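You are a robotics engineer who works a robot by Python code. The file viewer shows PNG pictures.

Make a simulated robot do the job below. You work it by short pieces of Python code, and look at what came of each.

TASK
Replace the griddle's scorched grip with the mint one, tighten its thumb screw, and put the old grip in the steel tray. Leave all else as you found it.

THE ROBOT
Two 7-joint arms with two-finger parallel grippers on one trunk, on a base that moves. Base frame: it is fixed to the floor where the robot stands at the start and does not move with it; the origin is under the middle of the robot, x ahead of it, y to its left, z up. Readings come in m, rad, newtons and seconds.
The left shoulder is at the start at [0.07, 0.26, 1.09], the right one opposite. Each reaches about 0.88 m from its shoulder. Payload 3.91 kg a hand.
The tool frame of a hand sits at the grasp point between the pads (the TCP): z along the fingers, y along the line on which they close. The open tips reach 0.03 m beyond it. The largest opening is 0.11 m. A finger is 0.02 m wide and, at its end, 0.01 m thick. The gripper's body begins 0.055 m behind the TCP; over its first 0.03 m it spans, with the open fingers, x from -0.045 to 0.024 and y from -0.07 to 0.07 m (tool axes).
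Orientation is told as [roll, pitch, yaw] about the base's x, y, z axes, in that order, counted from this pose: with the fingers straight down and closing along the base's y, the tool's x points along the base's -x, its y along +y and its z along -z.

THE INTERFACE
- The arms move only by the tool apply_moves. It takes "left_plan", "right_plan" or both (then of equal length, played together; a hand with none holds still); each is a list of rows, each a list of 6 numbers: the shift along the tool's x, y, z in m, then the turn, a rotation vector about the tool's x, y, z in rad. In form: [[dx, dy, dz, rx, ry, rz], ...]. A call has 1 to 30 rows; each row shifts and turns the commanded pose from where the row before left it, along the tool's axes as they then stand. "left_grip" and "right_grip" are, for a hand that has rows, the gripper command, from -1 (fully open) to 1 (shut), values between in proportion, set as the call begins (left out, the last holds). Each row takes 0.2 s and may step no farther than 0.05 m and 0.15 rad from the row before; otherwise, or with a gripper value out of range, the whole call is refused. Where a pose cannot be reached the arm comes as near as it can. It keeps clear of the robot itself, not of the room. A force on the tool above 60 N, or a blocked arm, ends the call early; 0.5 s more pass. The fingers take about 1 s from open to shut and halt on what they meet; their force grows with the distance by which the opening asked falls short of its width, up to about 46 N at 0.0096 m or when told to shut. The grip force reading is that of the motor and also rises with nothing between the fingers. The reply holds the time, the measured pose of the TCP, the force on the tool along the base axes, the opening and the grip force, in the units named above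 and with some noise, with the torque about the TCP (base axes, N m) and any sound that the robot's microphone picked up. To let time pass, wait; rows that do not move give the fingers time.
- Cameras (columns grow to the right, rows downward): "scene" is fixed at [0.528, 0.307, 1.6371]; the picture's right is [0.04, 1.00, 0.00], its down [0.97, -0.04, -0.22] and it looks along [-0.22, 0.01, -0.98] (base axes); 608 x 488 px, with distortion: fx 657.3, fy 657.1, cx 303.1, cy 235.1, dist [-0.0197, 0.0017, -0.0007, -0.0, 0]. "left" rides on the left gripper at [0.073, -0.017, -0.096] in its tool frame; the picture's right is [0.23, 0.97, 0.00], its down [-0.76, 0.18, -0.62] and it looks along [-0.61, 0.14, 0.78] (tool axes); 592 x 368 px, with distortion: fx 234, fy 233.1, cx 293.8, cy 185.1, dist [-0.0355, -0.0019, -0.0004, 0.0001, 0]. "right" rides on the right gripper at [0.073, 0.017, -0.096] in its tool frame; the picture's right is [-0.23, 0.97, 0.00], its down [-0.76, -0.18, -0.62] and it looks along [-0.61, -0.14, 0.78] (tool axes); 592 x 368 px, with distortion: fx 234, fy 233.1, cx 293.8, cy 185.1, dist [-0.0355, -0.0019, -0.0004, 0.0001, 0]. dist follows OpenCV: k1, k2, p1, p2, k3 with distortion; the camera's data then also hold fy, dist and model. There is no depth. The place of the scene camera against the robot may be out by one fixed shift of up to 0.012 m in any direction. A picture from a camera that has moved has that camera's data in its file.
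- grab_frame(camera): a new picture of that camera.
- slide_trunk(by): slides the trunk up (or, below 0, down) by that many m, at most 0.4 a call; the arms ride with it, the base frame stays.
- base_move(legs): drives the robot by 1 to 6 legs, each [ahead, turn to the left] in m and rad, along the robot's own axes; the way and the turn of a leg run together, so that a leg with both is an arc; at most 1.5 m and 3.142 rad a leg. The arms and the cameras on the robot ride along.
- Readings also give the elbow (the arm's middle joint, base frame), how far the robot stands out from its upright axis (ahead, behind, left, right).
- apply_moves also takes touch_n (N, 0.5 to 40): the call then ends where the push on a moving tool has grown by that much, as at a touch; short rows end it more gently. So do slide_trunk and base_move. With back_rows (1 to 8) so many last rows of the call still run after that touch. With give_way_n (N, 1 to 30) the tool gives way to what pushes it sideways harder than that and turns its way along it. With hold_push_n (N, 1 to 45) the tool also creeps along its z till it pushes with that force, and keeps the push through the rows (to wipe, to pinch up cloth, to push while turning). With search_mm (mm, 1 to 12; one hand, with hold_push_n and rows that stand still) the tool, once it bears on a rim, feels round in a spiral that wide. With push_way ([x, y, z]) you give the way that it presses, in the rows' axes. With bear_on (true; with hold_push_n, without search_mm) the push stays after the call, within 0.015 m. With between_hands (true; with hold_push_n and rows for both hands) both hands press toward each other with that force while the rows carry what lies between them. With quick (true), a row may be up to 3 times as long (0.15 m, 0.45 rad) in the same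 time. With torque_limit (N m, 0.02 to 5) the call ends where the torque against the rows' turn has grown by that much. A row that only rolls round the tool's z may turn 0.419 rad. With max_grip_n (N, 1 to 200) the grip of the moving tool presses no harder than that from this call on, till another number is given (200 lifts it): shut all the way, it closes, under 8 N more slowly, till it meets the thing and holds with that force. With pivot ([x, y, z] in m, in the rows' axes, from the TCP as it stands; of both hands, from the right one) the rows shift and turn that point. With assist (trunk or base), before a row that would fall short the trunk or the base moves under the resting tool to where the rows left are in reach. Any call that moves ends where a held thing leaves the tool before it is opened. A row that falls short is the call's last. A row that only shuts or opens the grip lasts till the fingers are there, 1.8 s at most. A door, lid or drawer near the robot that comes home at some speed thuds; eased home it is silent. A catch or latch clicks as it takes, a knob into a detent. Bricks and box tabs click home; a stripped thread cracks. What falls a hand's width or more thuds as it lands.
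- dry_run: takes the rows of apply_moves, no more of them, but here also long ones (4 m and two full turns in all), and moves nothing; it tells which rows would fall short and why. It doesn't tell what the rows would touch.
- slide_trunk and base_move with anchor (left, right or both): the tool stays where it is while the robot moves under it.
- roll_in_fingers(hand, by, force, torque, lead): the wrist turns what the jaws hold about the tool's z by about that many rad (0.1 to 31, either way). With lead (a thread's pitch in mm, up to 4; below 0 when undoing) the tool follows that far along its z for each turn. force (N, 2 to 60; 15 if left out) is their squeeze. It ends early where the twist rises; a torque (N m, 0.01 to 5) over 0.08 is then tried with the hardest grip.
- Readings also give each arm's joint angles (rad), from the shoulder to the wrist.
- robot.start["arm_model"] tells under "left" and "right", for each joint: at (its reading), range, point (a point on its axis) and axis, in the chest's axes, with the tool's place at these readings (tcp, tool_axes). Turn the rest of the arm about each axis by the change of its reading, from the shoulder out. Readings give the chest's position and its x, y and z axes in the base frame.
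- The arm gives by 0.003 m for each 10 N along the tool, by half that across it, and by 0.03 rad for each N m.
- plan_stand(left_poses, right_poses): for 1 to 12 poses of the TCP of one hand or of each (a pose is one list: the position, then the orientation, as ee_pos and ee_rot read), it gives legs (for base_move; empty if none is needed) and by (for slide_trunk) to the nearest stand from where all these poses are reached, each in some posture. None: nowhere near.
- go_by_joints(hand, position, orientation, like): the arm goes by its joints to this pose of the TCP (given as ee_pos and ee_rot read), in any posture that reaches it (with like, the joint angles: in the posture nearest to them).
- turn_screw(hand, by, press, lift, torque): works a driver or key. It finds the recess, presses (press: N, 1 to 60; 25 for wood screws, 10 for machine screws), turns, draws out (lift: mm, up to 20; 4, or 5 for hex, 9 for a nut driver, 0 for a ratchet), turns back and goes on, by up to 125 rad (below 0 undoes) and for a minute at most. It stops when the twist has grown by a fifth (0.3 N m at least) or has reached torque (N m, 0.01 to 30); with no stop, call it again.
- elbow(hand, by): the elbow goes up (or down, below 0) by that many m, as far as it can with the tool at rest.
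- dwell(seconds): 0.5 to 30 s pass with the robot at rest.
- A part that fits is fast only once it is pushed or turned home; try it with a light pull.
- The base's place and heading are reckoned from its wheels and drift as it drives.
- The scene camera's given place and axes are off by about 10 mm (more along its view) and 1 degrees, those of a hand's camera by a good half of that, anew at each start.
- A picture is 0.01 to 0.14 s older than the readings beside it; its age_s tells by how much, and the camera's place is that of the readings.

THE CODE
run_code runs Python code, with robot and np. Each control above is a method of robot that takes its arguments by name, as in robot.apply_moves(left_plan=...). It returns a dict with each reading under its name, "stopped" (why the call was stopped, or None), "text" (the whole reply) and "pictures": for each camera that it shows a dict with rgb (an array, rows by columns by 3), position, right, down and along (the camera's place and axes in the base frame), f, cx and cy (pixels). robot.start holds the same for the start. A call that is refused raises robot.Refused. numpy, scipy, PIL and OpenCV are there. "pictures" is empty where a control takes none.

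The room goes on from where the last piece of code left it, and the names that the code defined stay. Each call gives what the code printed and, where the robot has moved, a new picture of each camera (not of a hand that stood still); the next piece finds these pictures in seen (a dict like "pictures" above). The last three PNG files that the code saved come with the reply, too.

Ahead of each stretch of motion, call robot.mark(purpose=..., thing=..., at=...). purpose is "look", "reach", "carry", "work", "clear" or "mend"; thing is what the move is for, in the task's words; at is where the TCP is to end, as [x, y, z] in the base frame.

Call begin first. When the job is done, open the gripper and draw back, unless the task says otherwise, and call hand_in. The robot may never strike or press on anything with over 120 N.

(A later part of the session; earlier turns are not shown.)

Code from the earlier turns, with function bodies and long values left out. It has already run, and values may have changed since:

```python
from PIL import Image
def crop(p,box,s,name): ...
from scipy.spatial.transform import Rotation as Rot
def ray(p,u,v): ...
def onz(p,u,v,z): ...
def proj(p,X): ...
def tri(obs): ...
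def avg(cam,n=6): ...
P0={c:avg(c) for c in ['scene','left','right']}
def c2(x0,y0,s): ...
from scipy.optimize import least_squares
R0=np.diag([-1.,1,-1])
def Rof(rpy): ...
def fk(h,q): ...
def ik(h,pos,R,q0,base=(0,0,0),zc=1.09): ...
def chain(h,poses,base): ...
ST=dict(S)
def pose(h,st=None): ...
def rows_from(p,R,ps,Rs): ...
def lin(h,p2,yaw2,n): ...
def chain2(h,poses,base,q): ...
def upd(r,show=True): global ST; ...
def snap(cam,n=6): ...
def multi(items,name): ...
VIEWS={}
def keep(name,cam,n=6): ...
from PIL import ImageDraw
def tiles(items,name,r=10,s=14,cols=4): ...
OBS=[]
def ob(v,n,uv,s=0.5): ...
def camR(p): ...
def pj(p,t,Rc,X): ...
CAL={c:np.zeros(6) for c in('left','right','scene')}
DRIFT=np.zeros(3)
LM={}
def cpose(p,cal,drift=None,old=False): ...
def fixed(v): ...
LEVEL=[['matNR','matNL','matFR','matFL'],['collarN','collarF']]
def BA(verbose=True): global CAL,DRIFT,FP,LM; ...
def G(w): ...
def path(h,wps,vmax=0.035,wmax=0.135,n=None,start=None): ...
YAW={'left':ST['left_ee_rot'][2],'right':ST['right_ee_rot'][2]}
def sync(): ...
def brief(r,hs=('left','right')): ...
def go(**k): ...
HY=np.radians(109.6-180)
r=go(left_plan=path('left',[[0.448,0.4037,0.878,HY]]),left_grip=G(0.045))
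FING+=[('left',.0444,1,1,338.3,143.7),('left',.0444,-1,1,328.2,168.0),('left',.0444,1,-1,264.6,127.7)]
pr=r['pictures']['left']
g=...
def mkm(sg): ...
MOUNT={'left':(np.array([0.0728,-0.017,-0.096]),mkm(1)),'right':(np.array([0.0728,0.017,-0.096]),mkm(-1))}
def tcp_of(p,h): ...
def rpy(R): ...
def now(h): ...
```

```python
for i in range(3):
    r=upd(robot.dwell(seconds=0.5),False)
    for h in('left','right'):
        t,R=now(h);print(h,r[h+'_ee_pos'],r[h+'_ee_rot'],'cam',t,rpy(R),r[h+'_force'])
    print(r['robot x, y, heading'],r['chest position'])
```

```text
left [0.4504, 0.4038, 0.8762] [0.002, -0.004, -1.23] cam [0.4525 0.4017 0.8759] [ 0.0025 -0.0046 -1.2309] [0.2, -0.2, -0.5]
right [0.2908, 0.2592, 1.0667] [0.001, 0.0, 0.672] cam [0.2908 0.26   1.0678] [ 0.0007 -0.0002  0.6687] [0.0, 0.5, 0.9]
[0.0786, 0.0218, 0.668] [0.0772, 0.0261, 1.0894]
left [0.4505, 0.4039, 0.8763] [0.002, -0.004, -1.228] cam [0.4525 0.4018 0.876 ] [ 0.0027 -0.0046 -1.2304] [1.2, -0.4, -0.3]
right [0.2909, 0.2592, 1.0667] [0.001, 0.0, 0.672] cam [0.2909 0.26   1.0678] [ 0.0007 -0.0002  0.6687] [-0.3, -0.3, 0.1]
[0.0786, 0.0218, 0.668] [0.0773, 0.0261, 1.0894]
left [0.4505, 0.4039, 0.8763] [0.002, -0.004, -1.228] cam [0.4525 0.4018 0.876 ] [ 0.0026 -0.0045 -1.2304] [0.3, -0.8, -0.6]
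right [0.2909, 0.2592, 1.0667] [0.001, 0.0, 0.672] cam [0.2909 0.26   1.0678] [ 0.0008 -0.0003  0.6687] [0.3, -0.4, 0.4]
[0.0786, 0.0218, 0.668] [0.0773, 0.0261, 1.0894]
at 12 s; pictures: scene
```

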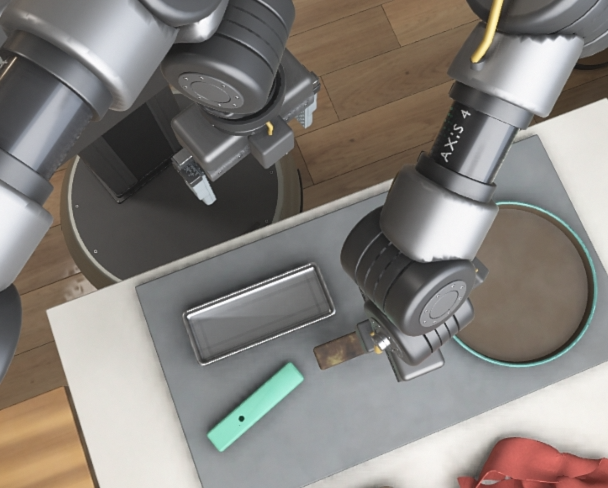

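```python
VD={}
def cpose(p,cal,drift=None,old=False,vd=None):
    Rc=camR(p);d=cal[p['cam']];t=p['position']+Rc@d[:3];Rc=Rc@Rot.from_rotvec(d[3:]).as_matrix()
    if vd is not None:
        c=tcp_of(p,p['cam'])[0];Rv=Rot.from_rotvec(vd[3:]).as_matrix();t=c+Rv@(t-c)+vd[:3];Rc=Rv@Rc
    if old:
        Rz=Rot.from_euler('z',drift[2]).as_matrix();t=Rz@t+[drift[0],drift[1],0];Rc=Rz@Rc
    return t,Rc
def vd0(p):
    c,R=tcp_of(p,p['cam']);return np.r_[(p['tcp']-c)/2,Rot.from_matrix(p['R']@R.T).as_rotvec()/2]
def getvd(v):
    p=VIEWS[v]
    return None if p['cam']=='scene' else VD.get(v,vd0(p))
def fixed(v):
    p=VIEWS[v];t,Rc=cpose(p,CAL,DRIFT,v in('L0','R0'),getvd(v));q=dict(p);q['position']=t;q['right'],q['down'],q['along']=Rc.T;return q
def tcpv(v):
    p=VIEWS[v];c,R=tcp_of(p,p['cam']);d=getvd(v);return c+d[:3],Rot.from_rotvec(d[3:]).as_matrix()@R
def intool(v,X):
    c,R=tcpv(v);return (np.array(X)-c)@R
def BA(verbose=True):
    global CAL,DRIFT,LM,FP
    names=sorted({o[1] for o in OBS});ix={n:i for i,n in enumerate(names)}
    vs=sorted({o[0] for o in OBS});hv=[v for v in vs if VIEWS[v]['cam']!='scene'];V0={v:vd0(VIEWS[v]) for v in hv}
    for n in names:
        if n not in LM:
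            oo=[(fixed(o[0]),o[2],o[3]) for o in OBS if o[1]==n]
            LM[n]=tri(oo)[0] if len(oo)>1 else onz(*oo[0],0.775)
    nl=3*len(names)
    x0=np.r_[CAL['left'],CAL['right'],CAL['scene'],DRIFT,0.0096,0.03,0,np.concatenate([LM[n] for n in names]),np.concatenate([getvd(v) for v in hv])]
    def un(x): return {'left':x[:6],'right':x[6:12],'scene':x[12:18]},x[18:21],x[21:24],x[24:24+nl].reshape(-1,3),dict(zip(hv,x[24+nl:].reshape(-1,6)))
    def f(x):
        cal,dr,fp,L,vd=un(x);res=[];cp={v:cpose(VIEWS[v],cal,dr,v in('L0','R0'),vd.get(v)) for v in vs}
        for v,n,u,w,s in OBS: res+=list((pj(VIEWS[v],*cp[v],L[ix[n]])[0]-[u,w])/s)
        for h,wd,sx,sy,u,w in FING:
            t,Rm=MOUNT[h];d=cal[h]
            res+=list((pj(P0[h],t+Rm@d[:3],Rm@Rot.from_rotvec(d[3:]).as_matrix(),np.array([sx*fp[0],sy*(wd/2+fp[2]),fp[1]]))[0]-[u,w])/0.4)
        for c in cal:
            k=2 if c=='scene' else 1
            res+=list(cal[c][:3]/(np.array([.003,.003,.006])*k))+list(cal[c][3:]/(.007*k))
        res+=list(dr/[.004,.004,.008])+[(fp[0]-.0095)/.001,(fp[1]-.03)/.001,fp[2]/.0007]
        for g in LEVEL:
            g=[n for n in g if n in ix]
            res+=[(L[ix[n],2]-L[ix[g[0]],2])/.0007 for n in g[1:]]
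        for v in hv: res+=list((vd[v]-V0[v])/[.0007,.0007,.0007,.0015,.0015,.0015])
        return np.array(res)
    s=least_squares(f,x0,x_scale=0.001,loss='soft_l1',f_scale=2,max_nfev=25)
    CAL,DRIFT,FP,L,vd=un(s.x);LM.update({n:L[ix[n]] for n in names});VD.update(vd)
    sd=np.sqrt(np.diag(np.linalg.inv(s.jac.T@s.jac)))
    if verbose:
        print('rms',np.sqrt(np.mean(s.fun**2)),'drift',DRIFT,'FP',FP)
        for c in CAL: print(c,CAL[c])
        for n in names: print(n,LM[n],'+-',sd[24+3*ix[n]:27+3*ix[n]])
        for i,o in enumerate(OBS):
            e=s.fun[2*i:2*i+2]
            if np.abs(e).max()>1.8: print('  big',o[:2],e*o[4])
        print('fing',(s.fun[2*len(OBS):2*len(OBS)+2*len(FING)]*.4).round(1))
BA()
c,R=tcpv('L3');print(c,rpy(R),intool('L3',LM['knob']),LM['knob']-c)
```

```text
rms 0.5187226349861295 drift [-0.0005  0.0002  0.0108] FP [0.0097 0.0299 0.0009]
left [-0.0041  0.0019 -0.0037 -0.0066  0.008   0.0021]
right [-0.001  -0.0029  0.007  -0.0004  0.0008 -0.0072]
scene [ 0.0002 -0.0092 -0.0009  0.0142 -0.0131 -0.0092]
collarF [0.445  0.4555 0.8175] +- [0.0008 0.0006 0.0018]
collarN [0.4193 0.4463 0.8174] +- [0.0007 0.0006 0.0018]
hole [0.5479 0.2196 0.7896] +- [0.0011 0.0009 0.0019]
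knob [0.4483 0.4039 0.8321] +- [0.0008 0.0006 0.0016]
matFL [0.4746 0.7453 0.7699] +- [0.0016 0.0036 0.0022]
matFR [0.6735 0.1821 0.77  ] +- [0.0025 0.0017 0.0022]
matNL [0.1749 0.639  0.7698] +- [0.0014 0.0018 0.0021]
matNR [0.3747 0.0776 0.7699] +- [0.001  0.0012 0.0021]
tabNR [ 0.3999 -0.047   0.7586] +- [0.0013 0.0018 0.0026]
trayFL [0.4195 0.3425 0.7924] +- [0.001  0.0009 0.0022]
  big ('L0', 'knob') [1.3677 0.3425]
fing [ 0.  -0.2  0.   0.2  0.2 -0.2  0.2  0.1  0.2  0.1 -0.2 -0.1 -0.1  0.2  0.2 -0.3 -0.4 -0.3 -0.1  0.2  0.1  0.2]
[0.451  0.4024 0.8765] [ 0.002  -0.0039 -1.2308] [ 0.0025 -0.0021  0.0445] [-0.0027  0.0015 -0.0445]
at 12 s; pictures: none, as the robot has not moved
```

```python
c,R=tcpv('L3')
KN=LM['knob'].copy()
robot.mark(purpose='reach',thing='thumb screw',at=[KN[0],KN[1],0.8505])
r=go(left_plan=path('left',[[KN[0],KN[1],0.866,HY],[KN[0],KN[1],0.8505,HY]],start=(c,R,YAW['left']),n=4),left_grip=G(0.036))
L4=keep('L4','left');R4=keep('R4','right')
print(now('left')[0])
crop(L4,(220,90,380,230),7,'a.png');crop(R4,(270,150,390,230),8,'b.png')
print(proj(fixed('L4'),KN))
```

```text
stopped: None t 12.9
  left pos [0.4481, 0.4039, 0.8502] rot [-0.004, 0.0, -1.228] F [-0.7, 0.7, -0.2] T [-0.02, 0.0, 0.0] w 0.0356 g 0.1 q [2.009, 0.044, -2.225, 1.663, -0.906, 0.386, 1.274]
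  > left joints allow a turn about the tool's z of: [4.363, -1.92]
[0.4484 0.4045 0.8508]
[[298.659  159.3911]]
at 13 s; pictures: scene, left, a.png, b.png
```

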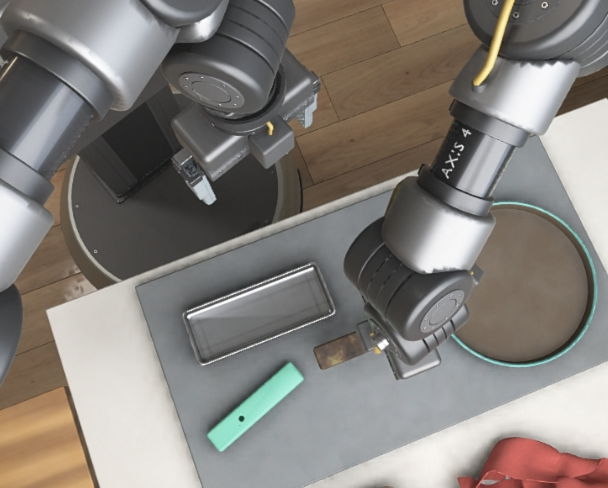

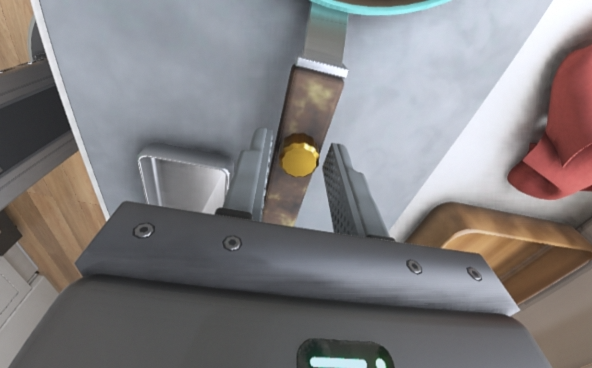

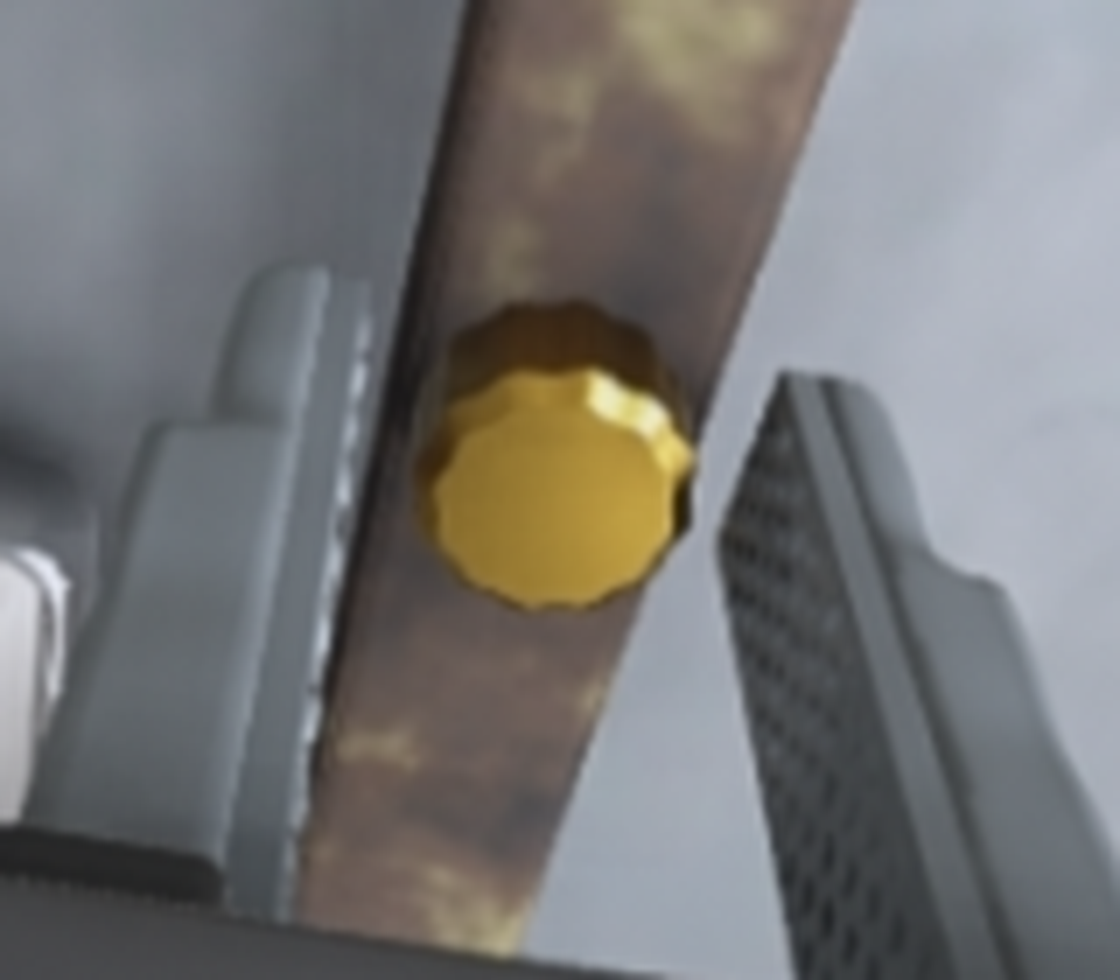

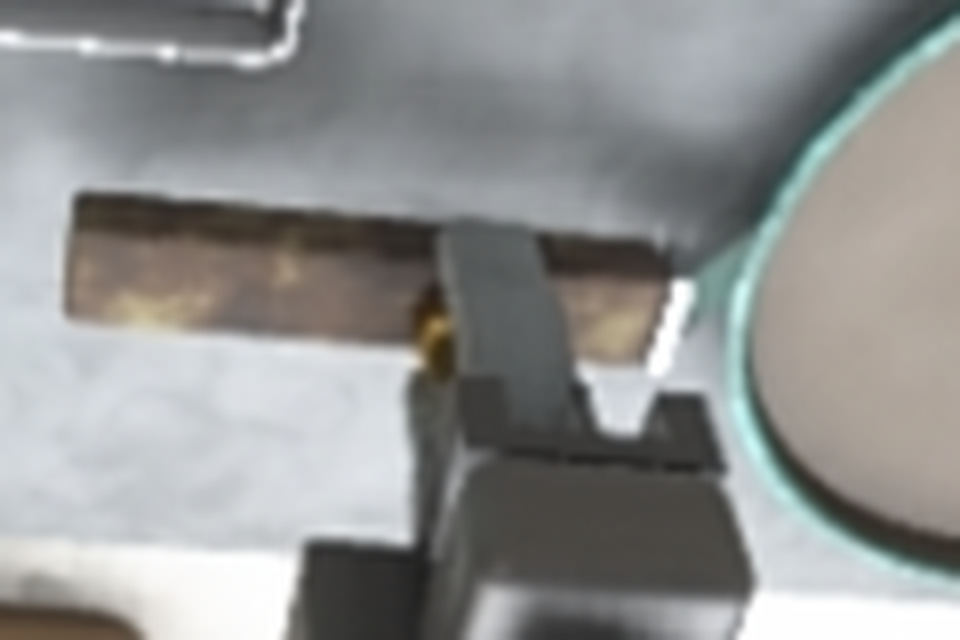

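```python
ob('L4','knob',(299.1,159.2),.5)
robot.mark(purpose='work',thing='thumb screw',at=[KN[0],KN[1],0.852])
r=upd(robot.roll_in_fingers(hand='left',by=-6.283,force=20,torque=0.8,lead=-1.0),False);sync();brief(r,['left'])
L5=keep('L5','left');R5=keep('R5','right')
print(now('left')[0])
crop(L5,(220,90,380,230),7,'a.png');crop(R5,(270,150,390,230),8,'b.png')
```

```text
stopped: None t 43.5
  left pos [0.4493, 0.4037, 0.8511] rot [-0.009, 0.007, -1.222] F [-0.2, 0.0, 0.1] T [-0.01, 0.0, 0.03] w 0.036 g 0.1 q [1.824, 0.122, -1.899, 1.597, -1.278, 0.248, 1.143]
  > fingers rolled: -6.283
  > strokes: 4
[0.4485 0.4039 0.8524]
at 44 s; pictures: scene, a.png, b.png
```

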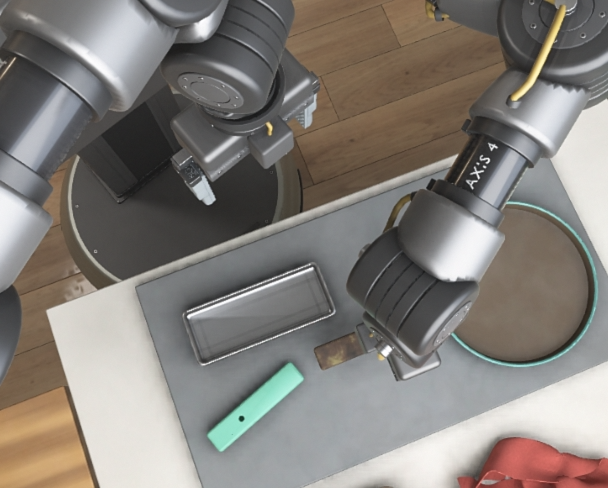

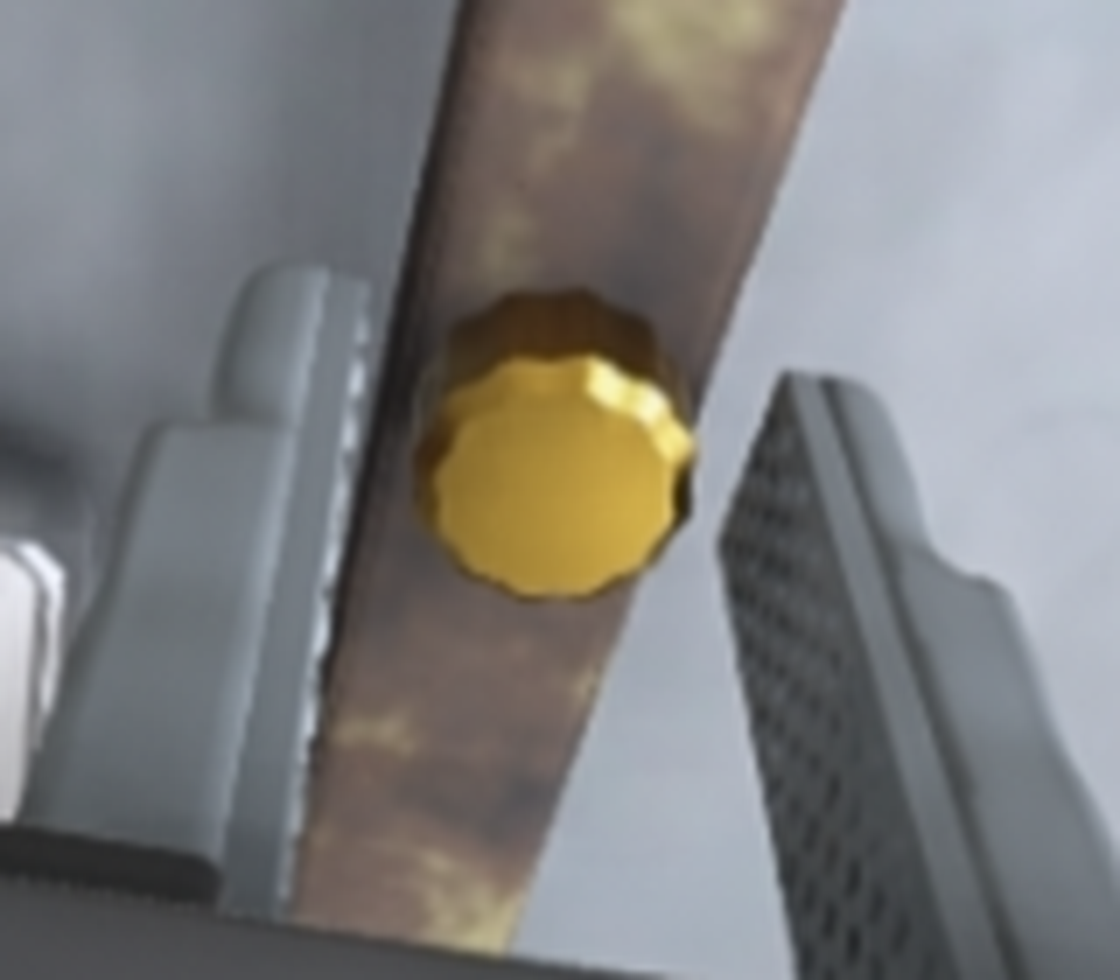

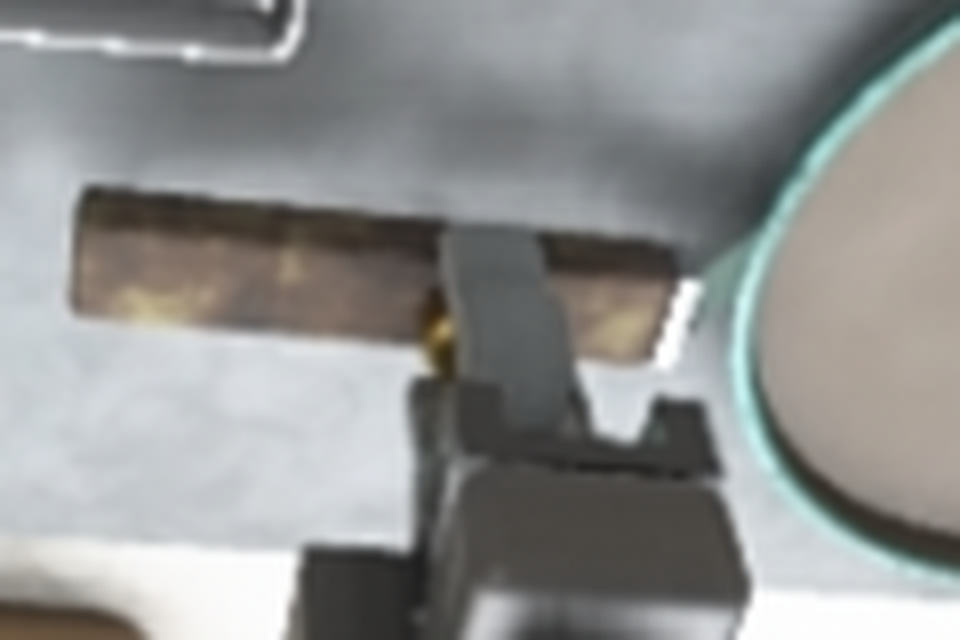

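```python
robot.mark(purpose='work',thing='thumb screw',at=[KN[0],KN[1],0.857])
r=upd(robot.roll_in_fingers(hand='left',by=-31,force=20,torque=0.8,lead=-1.0),False);sync();brief(r,['left'])
L6=keep('L6','left');R6=keep('R6','right')
print(now('left')[0])
crop(L6,(220,90,380,230),7,'a.png');crop(R6,(270,150,390,230),8,'b.png')
```

```text
stopped: None t 114.7
  left pos [0.4469, 0.4052, 0.8538] rot [0.002, 0.008, 0.352] F [0.6, -0.6, -0.2] T [0.01, 0.01, 0.01] w 0.036 g 0.0 q [1.723, 0.152, -1.716, 1.564, -1.456, 0.157, 2.663]
  > fingers rolled: -17.279
  > strokes: 7
[0.4471 0.4047 0.8526]
at 115 s; pictures: scene, left, a.png, b.png
```

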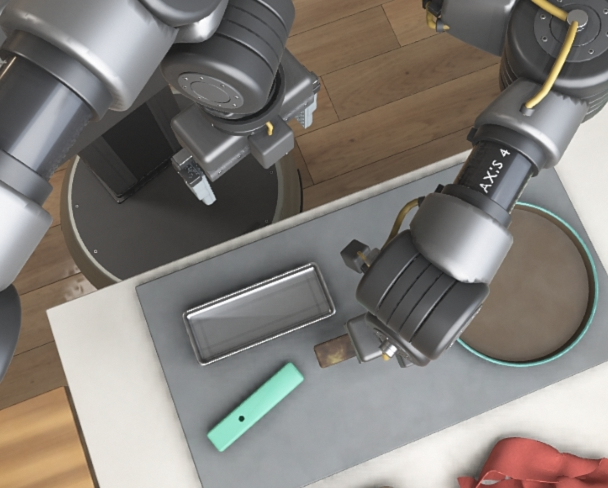

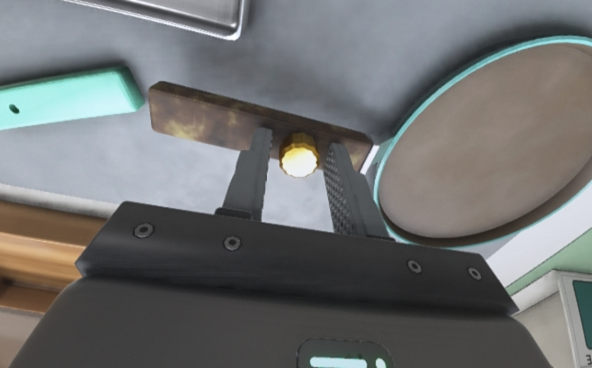

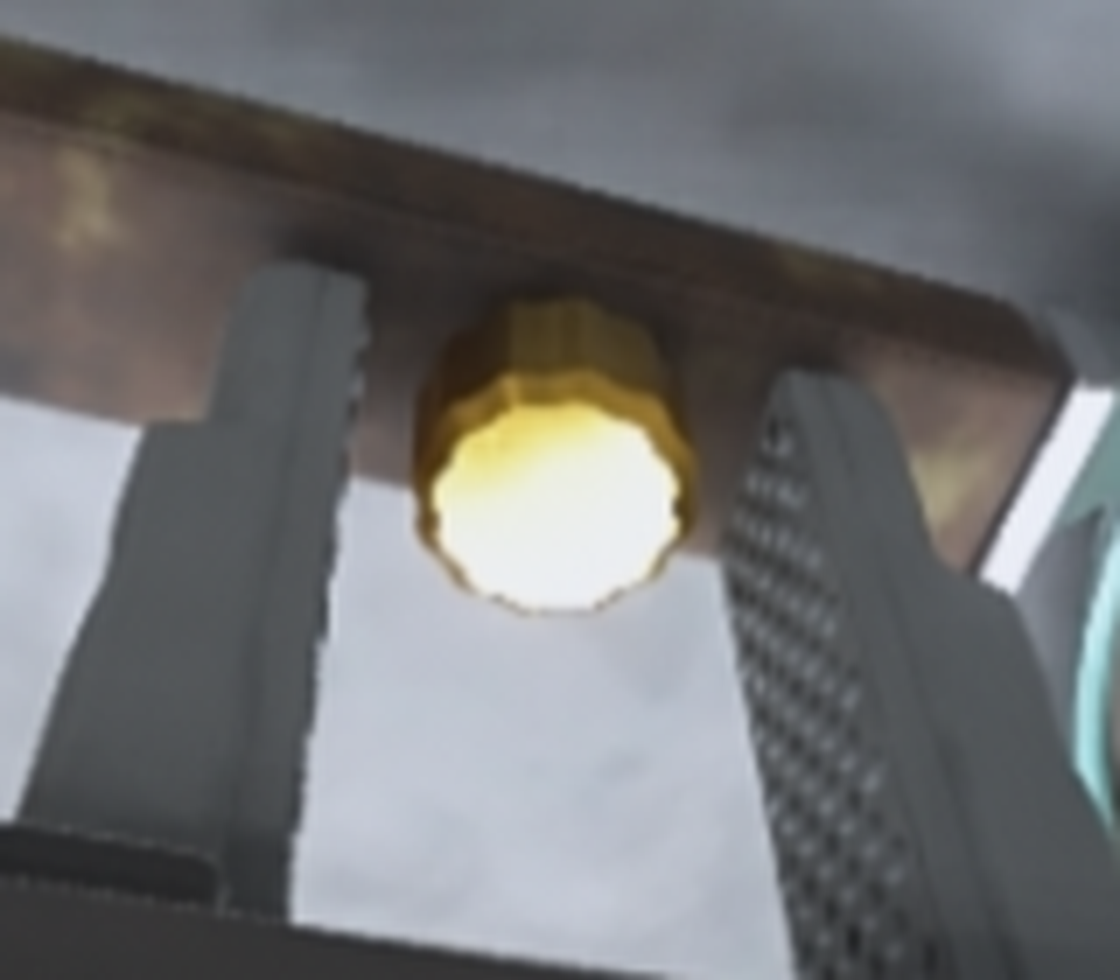

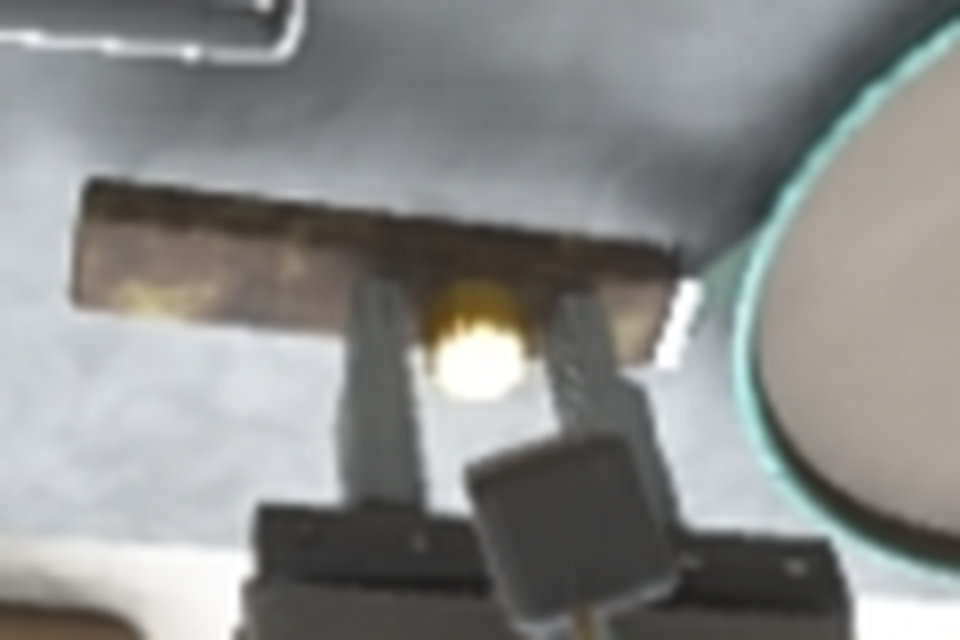

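```python
print(r['text'][-300:])
robot.mark(purpose='work',thing='thumb screw',at=[KN[0],KN[1],0.857])
r=upd(robot.roll_in_fingers(hand='left',by=-31,force=20,torque=0.8,lead=-1.0),False);sync();brief(r,['left'])
L7=keep('L7','left');R7=keep('R7','right')
print(now('left')[0])
crop(L7,(220,90,380,230),7,'a.png');crop(R7,(270,150,390,230),8,'b.png')
```

```text
3255]
trunk travel left (down, up): [-0.6, 0.34]
robot x, y, heading: [0.0786, 0.0218, 0.668]
stands out: [0.575, 0.284, 0.35, 0.323]
chest position: [0.0768, 0.0257, 1.0902]
chest axes: [[0.7835, 0.6214, -0.0002], [-0.6214, 0.7835, -0.0001], [0.0001, 0.0002, 1.0]]
fingers rolled: -17.279
strokes: 7
stopped: it has come off its thread and is still held t 165.4
  left pos [0.4568, 0.4102, 0.8602] rot [-0.001, 0.007, 0.362] F [-0.8, -0.7, -0.5] T [0.01, 0.01, 0.02] w 0.0223 g 46.3 q [1.763, 0.133, -1.78, 1.525, -1.4, 0.206, 2.649]
  > fingers rolled: -9.425
  > strokes: 6
  > stopped: it has come off its thread and is still held
[0.459  0.4099 0.8595]
at 165 s; pictures: scene, left, a.png, b.png
```

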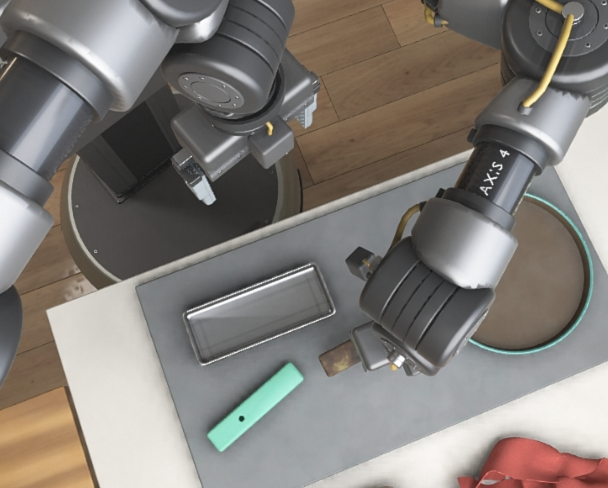

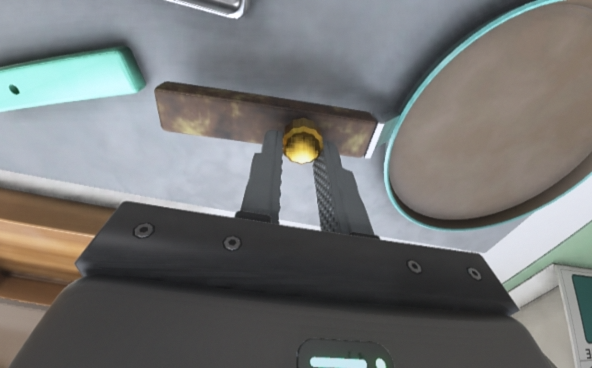

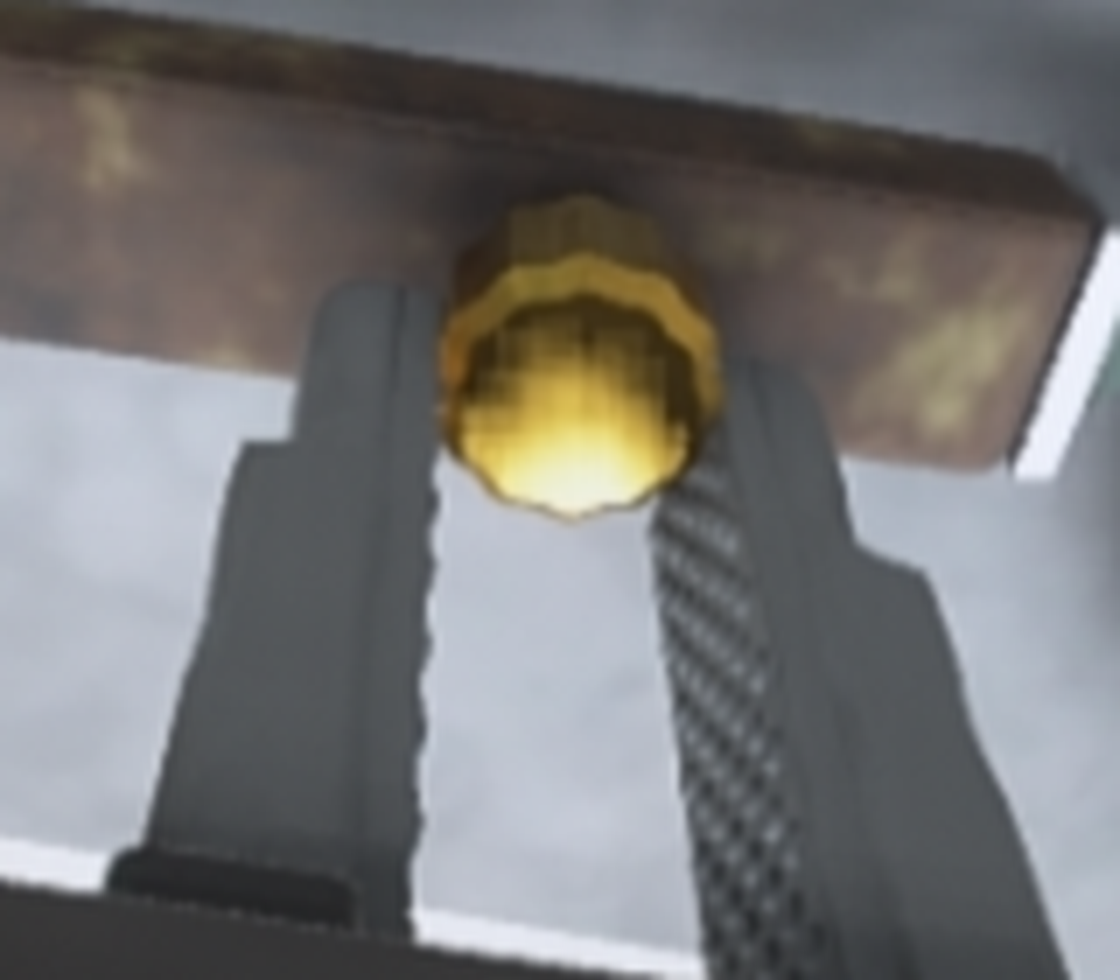

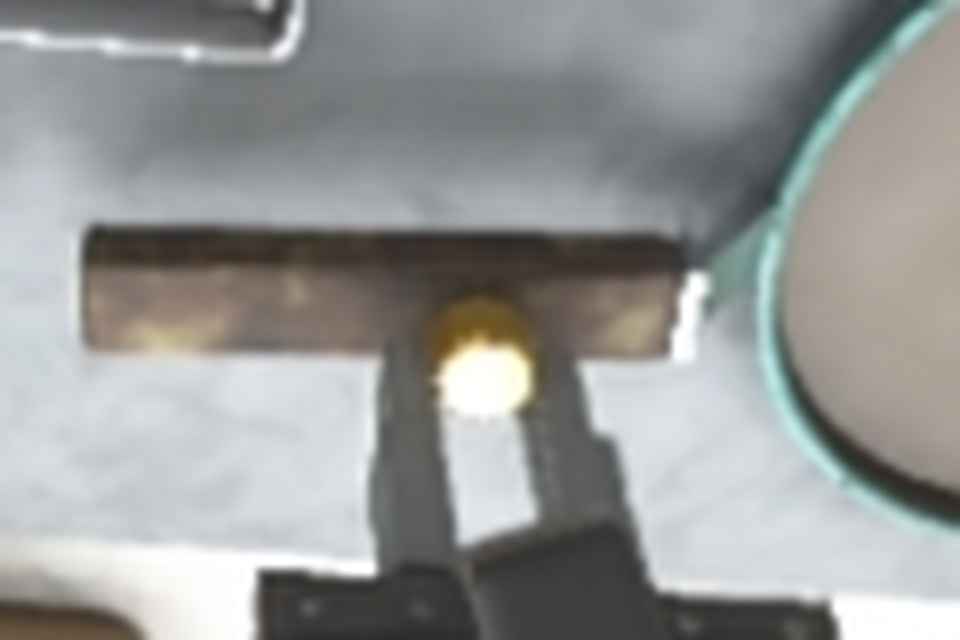

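```python
S7=keep('S7','scene')
def toolcam(h):
    t,Rm=MOUNT[h];d=CAL[h];q=dict(P0[h]);q['position']=t+Rm@d[:3];q['right'],q['down'],q['along']=(Rm@Rot.from_rotvec(d[3:]).as_matrix()).T;return q
TC=toolcam('left')
def circ(c,ax,r,n=60):
    ax=np.array(ax,float);ax/=np.linalg.norm(ax);a=np.cross(ax,[0,1,0.01]);a/=np.linalg.norm(a);b=np.cross(ax,a);t=np.linspace(0,2*np.pi,n)
    return np.array(c)+r*(np.outer(np.cos(t),a)+np.outer(np.sin(t),b))
def overlay(p,cam,curves,box,s,name=None):
    im=Image.fromarray(p['rgb']).crop(box);im=im.resize((im.width*s,im.height*s),Image.BICUBIC);d=ImageDraw.Draw(im)
    for i,cv in enumerate(curves):
        uv=(proj(cam,np.array(cv,float))+0.5-box[:2])*s
        col=[(255,0,0),(0,255,0),(0,100,255),(255,0,255)][i%4]
        if len(uv)==1: d.ellipse([*(uv[0]-3),*(uv[0]+3)],outline=col)
        else: d.line([tuple(x) for x in uv],fill=col)
    if name: im.save(name)
    return im
def hcat(ims,name):
    o=Image.new('RGB',(sum(i.width for i in ims),max(i.height for i in ims)));x=0
    for i in ims:o.paste(i,(x,0));x+=i.width
    o.save(name)
def knobcurves(c,ax=(0,0,1),H=0.012):
    c=np.array(c);ax=np.array(ax,float)
    return [circ(c,ax,.012),circ(c-ax*.002,ax,.0103),circ(c+ax*H,ax,.012)]
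for z in(0.017,0.0183,0.020,0.022): print(z,onz(TC,299.1,159.2,z),onz(TC,302.6,144.5,z))
k4=onz(TC,299.1,159.2,.0183);k7=onz(TC,302.6,144.5,.020)
box=(268,108,338,188)
hcat([overlay(L6,TC,knobcurves(k4),box,8),overlay(L7,TC,knobcurves(k7),box,8)],'a.png')
crop(S7,(300,170,608,400),4,'b.png')
```

```text
0.017 [ 0.0008 -0.      0.017 ] [ 0.0108 -0.0005  0.017 ]
0.0183 [-0.      0.0002  0.0183] [ 0.0101 -0.0003  0.0183]
0.02 [-0.0011  0.0005  0.02  ] [0.0092 0.     0.02  ]
0.022 [-0.0023  0.0009  0.022 ] [0.0081 0.0004 0.022 ]
at 165 s; pictures: a.png, b.png
```

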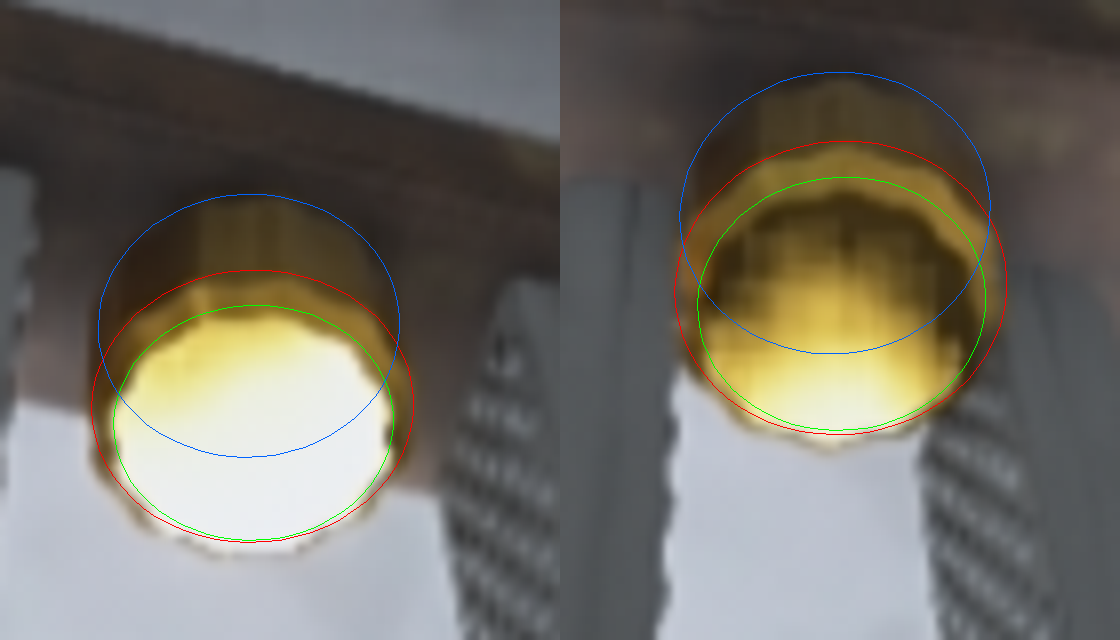

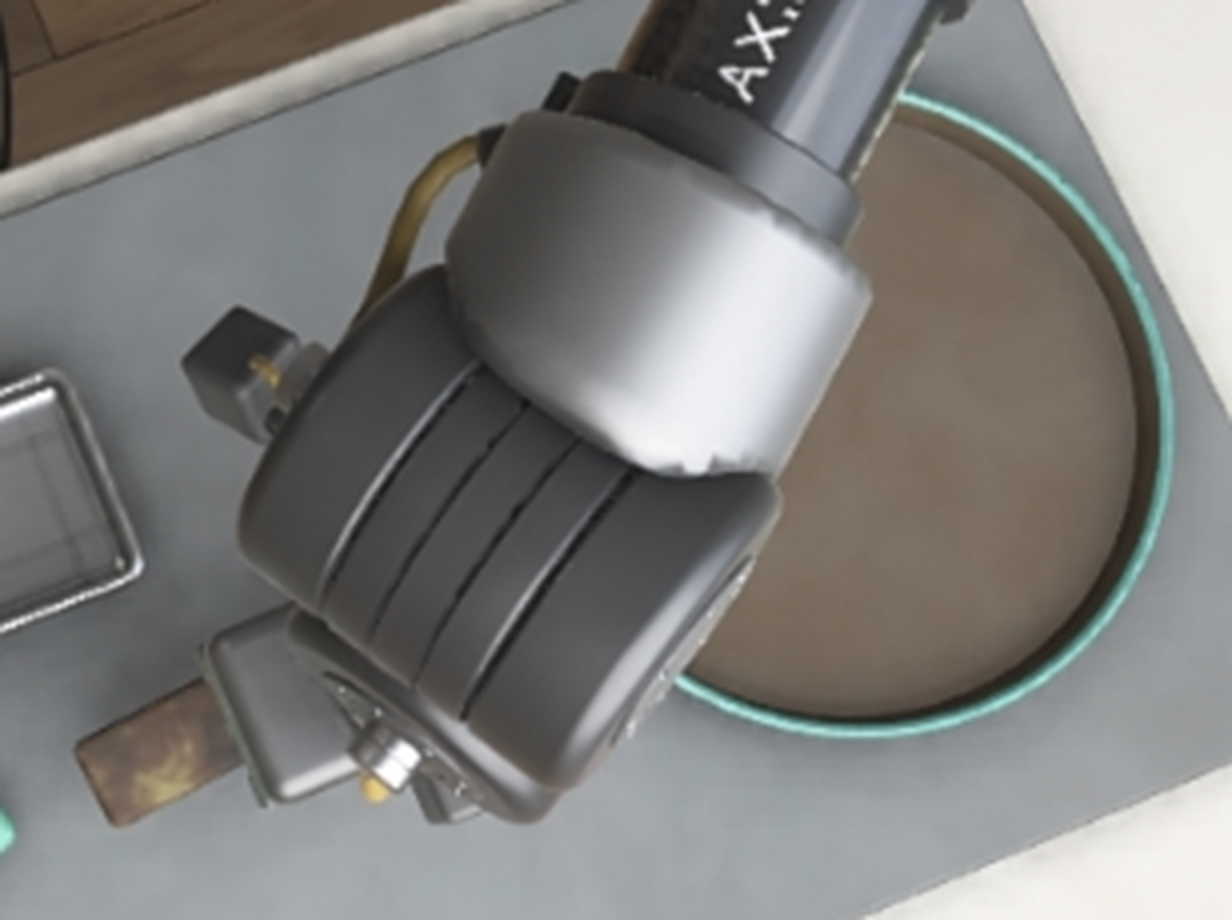

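```python
tiles([('R2',354.9,184.8),('R2',351.6,196.4),('R2',278.1,189.1),('R2',328.2,193.8),('R7',357.0,183.5),('R7',354.75,194.6),('R7',280,193),('R7',330.25,197.1),('L7',381,123.5),('L7',367.5,158),('L6',376,145.5),('L4',300,58)],'a.png')
ZT=0.8175
f2,f7=fixed('R2'),fixed('R7')
a=np.array([onz(f2,*uv,ZT) for uv in[(354.9,184.8),(351.6,196.4),(278.1,189.1)]]);b=np.array([onz(f7,*uv,ZT) for uv in[(357.0,183.5),(354.75,194.6),(280,193)]])
def rigid(a,b):
    ca,cb=a.mean(0),b.mean(0);A_,B_=a-ca,b-cb
    th=np.arctan2((A_[:,0]*B_[:,1]-A_[:,1]*B_[:,0]).sum(),(A_[:,:2]*B_[:,:2]).sum());Rz=Rot.from_euler('z',th).as_matrix()
    return th,(lambda X:(np.array(X)-ca)@Rz.T+cb)
th,T=rigid(a,b);print(np.degrees(th),T(a)-b,'hole',T(KN))
fl=fixed('L7');print('collar L7',onz(fl,381,123.5,ZT),onz(fl,367.5,158,ZT),T([LM['collarN'],LM['collarF']]))
for z in(0.836,0.838,0.840,0.842,0.844): print(z,onz(fl,302.6,145,z),onz(f7,330.25,197.1,z))
print(tcpv('L7')[0])
```

```text
5.400722027388861 [[-0.0001 -0.0013  0.    ]
 [ 0.0009  0.     -0.    ]
 [-0.0008  0.0012 -0.    ]] hole [0.4499 0.4079 0.8321]
collar L7 [0.4176 0.448  0.8175] [0.4416 0.4597 0.8175] [[0.4171 0.4474 0.8174]
 [0.4417 0.459  0.8175]]
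0.836 [0.4511 0.4083 0.836 ] [0.4541 0.4102 0.836 ]
0.838 [0.4503 0.4076 0.838 ] [0.4527 0.4091 0.838 ]
0.84 [0.4494 0.4069 0.84  ] [0.4513 0.408  0.84  ]
0.842 [0.4486 0.4062 0.842 ] [0.4499 0.4068 0.842 ]
0.844 [0.4477 0.4055 0.844 ] [0.4485 0.4057 0.844 ]
[0.4579 0.4101 0.8598]
at 165 s; pictures: a.png
```

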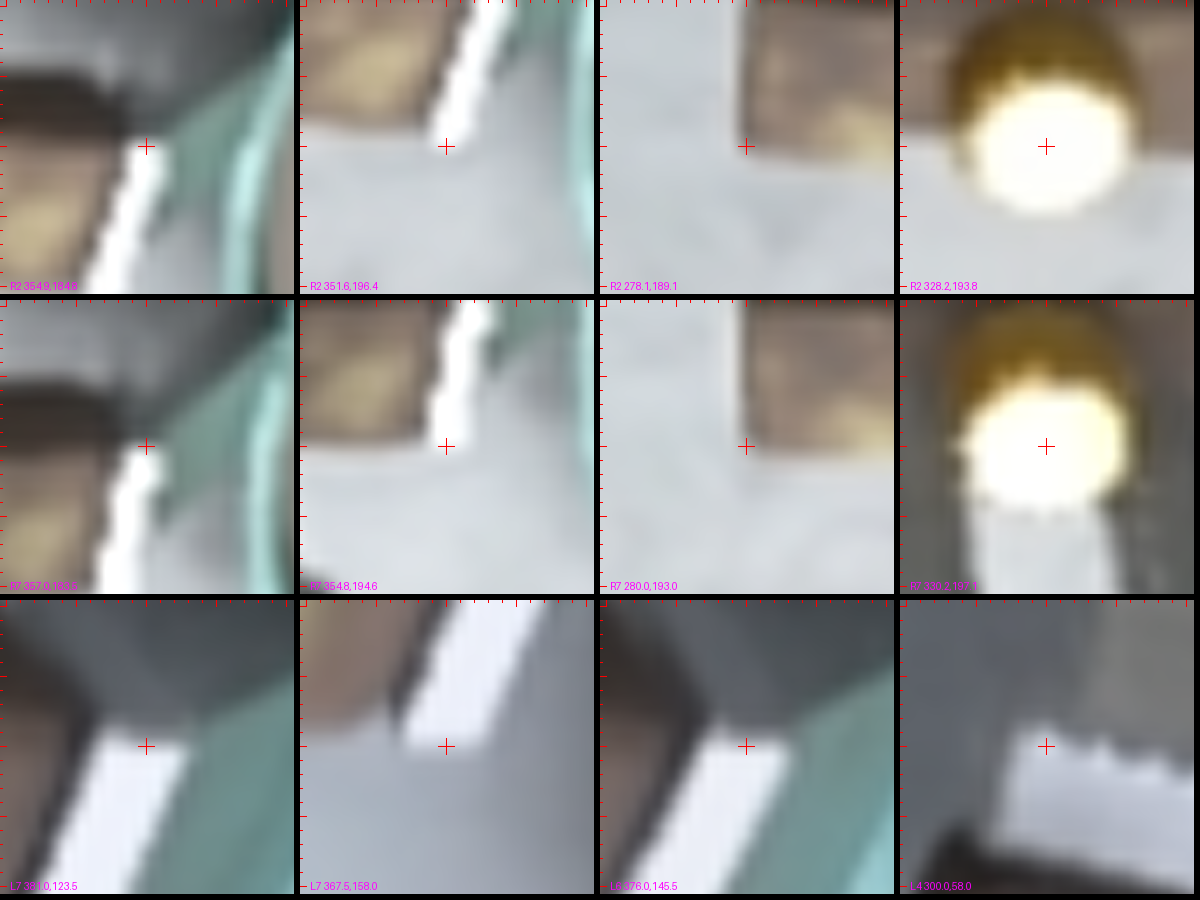

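```python
robot.mark(purpose='mend',thing='thumb screw',at=[0.450,0.4075,0.856])
r=go(left_plan=[[0,0,0.0015,0,0,0],[0,0,0.0015,0,0,0]],touch_n=2.0)
zc=ST['left_ee_pos'][2]
r=go(left_plan=[[0,0,0,0,0,0],[0,0,0,0,0,0],[0.004,0,max(0,zc-0.856)/2,0,0,0],[0.004,0,max(0,zc-0.856)/2,0,0,0]],left_grip=G(0.034))
L8=keep('L8','left');R8=keep('R8','right')
print(now('left')[0])
hcat([overlay(L6,TC,knobcurves(k4),box,8),overlay(L8,TC,knobcurves(k4),box,8)],'a.png');crop(R8,(270,150,390,230),8,'b.png')
```

```text
stopped: stopped in row 2 (left hand): the force on the tool changed by as much as was asked; the commanded pose now lies on the row's line, as far along as the tool got t 166.7
  left pos [0.4575, 0.4108, 0.8569] rot [-0.001, 0.007, 0.36] F [-0.4, 0.1, -0.1] T [-0.01, 0.02, -0.02] w 0.0223 g 45.3 q [1.808, 0.124, -1.864, 1.541, -1.316, 0.25, 2.674]
  > left joints allow a turn about the tool's z of: [5.934, -0.349]
  > stopped in row 2 (left hand): the force on the tool changed by as much as was asked; the commanded pose now lies on the row's line, as far along as the tool got
stopped: None t 168.1
  left pos [0.4491, 0.4078, 0.8571] rot [-0.002, 0.005, 0.36] F [0.4, -0.7, 0.7] T [-0.03, 0.04, -0.04] w 0.0345 g 0.1 q [1.833, 0.133, -1.901, 1.595, -1.272, 0.258, 2.717]
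  > left joints allow a turn about the tool's z of: [5.934, -0.349]
[0.4495 0.4082 0.8569]
at 168 s; pictures: scene, left, a.png, b.png
```

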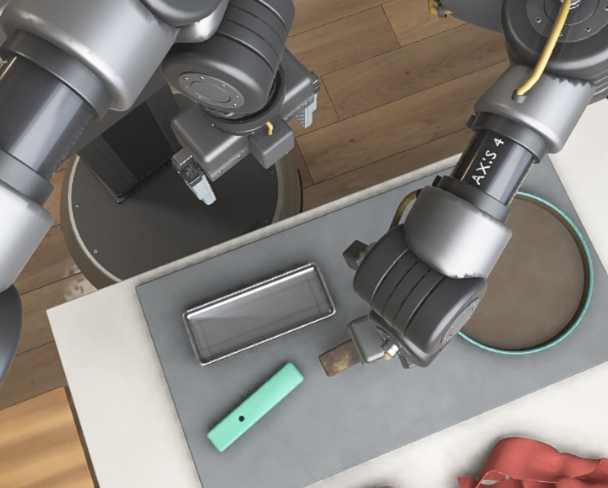

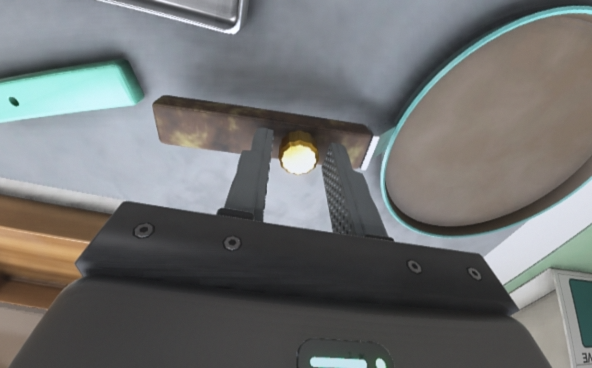

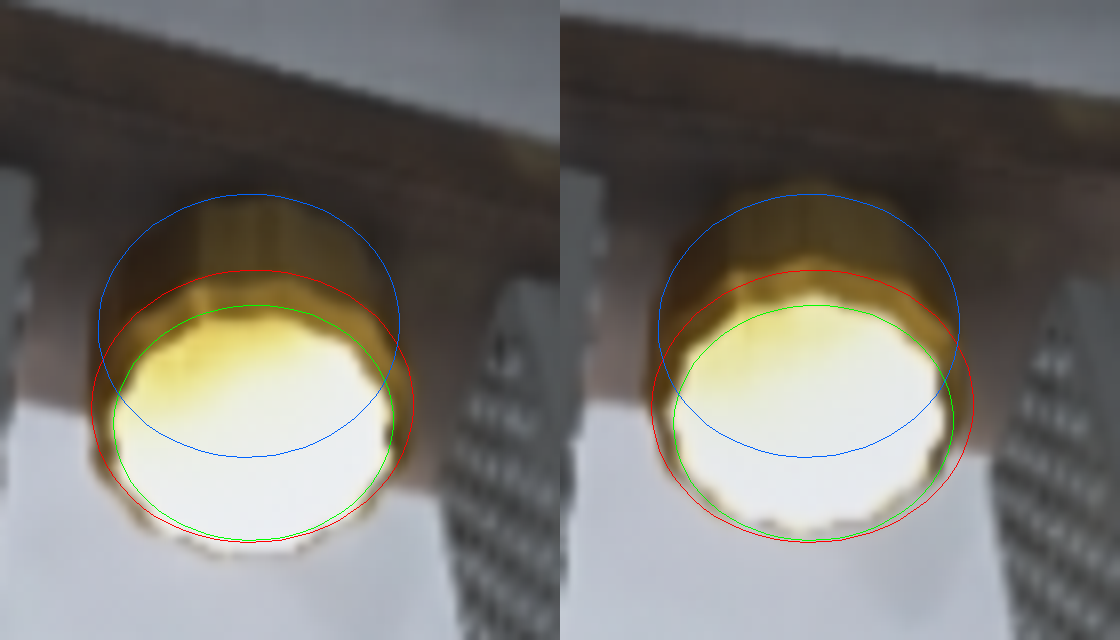

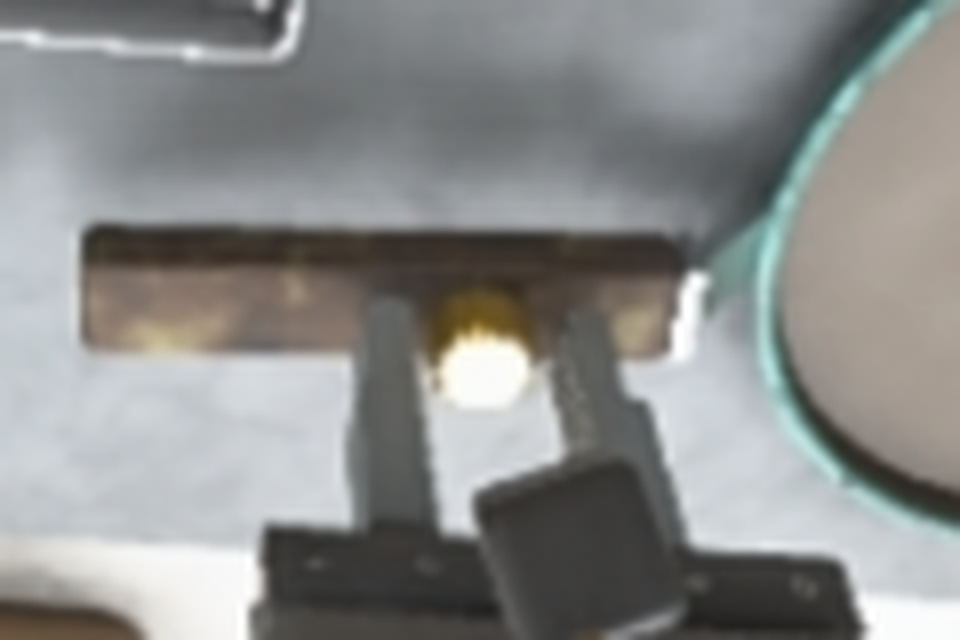

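```python
robot.mark(purpose='carry',thing='thumb screw',at=[0.4495,0.408,0.885])
r=go(left_plan=[[0,0,0,0,0,0]],left_grip=1,max_grip_n=25)
L9=keep('L9','left')
r=go(left_plan=[[0,0,-0.004,0,0,0]]*4+[[0,0,-0.005,0,0,0]]*2,touch_n=4.0)
L10=keep('L10','left');R10=keep('R10','right')
print(now('left')[0])
hcat([overlay(L9,TC,knobcurves(k4),(258,88,338,188),7),overlay(L10,TC,knobcurves(k4),(258,88,338,188),7)],'a.png');crop(R10,(270,150,390,240),8,'b.png')
```

```text
stopped: None t 169.3
  left pos [0.4482, 0.4082, 0.8562] rot [-0.002, 0.006, 0.358] F [0.5, -0.3, -0.7] T [-0.01, -0.01, -0.01] w 0.0226 g 22.4 q [1.831, 0.133, -1.901, 1.593, -1.272, 0.258, 2.717]
  > left joints allow a turn about the tool's z of: [5.934, -0.349]
stopped: None t 171.0
  left pos [0.4484, 0.4078, 0.8822] rot [-0.002, 0.006, 0.358] F [-0.4, 0.3, -0.1] T [0.01, 0.02, -0.03] w 0.0225 g 22.7 q [1.909, 0.127, -1.93, 1.607, -1.244, 0.332, 2.733]
  > left joints allow a turn about the tool's z of: [5.934, -0.349]
[0.4489 0.4077 0.8823]
at 171 s; pictures: scene, left, a.png, b.png
```

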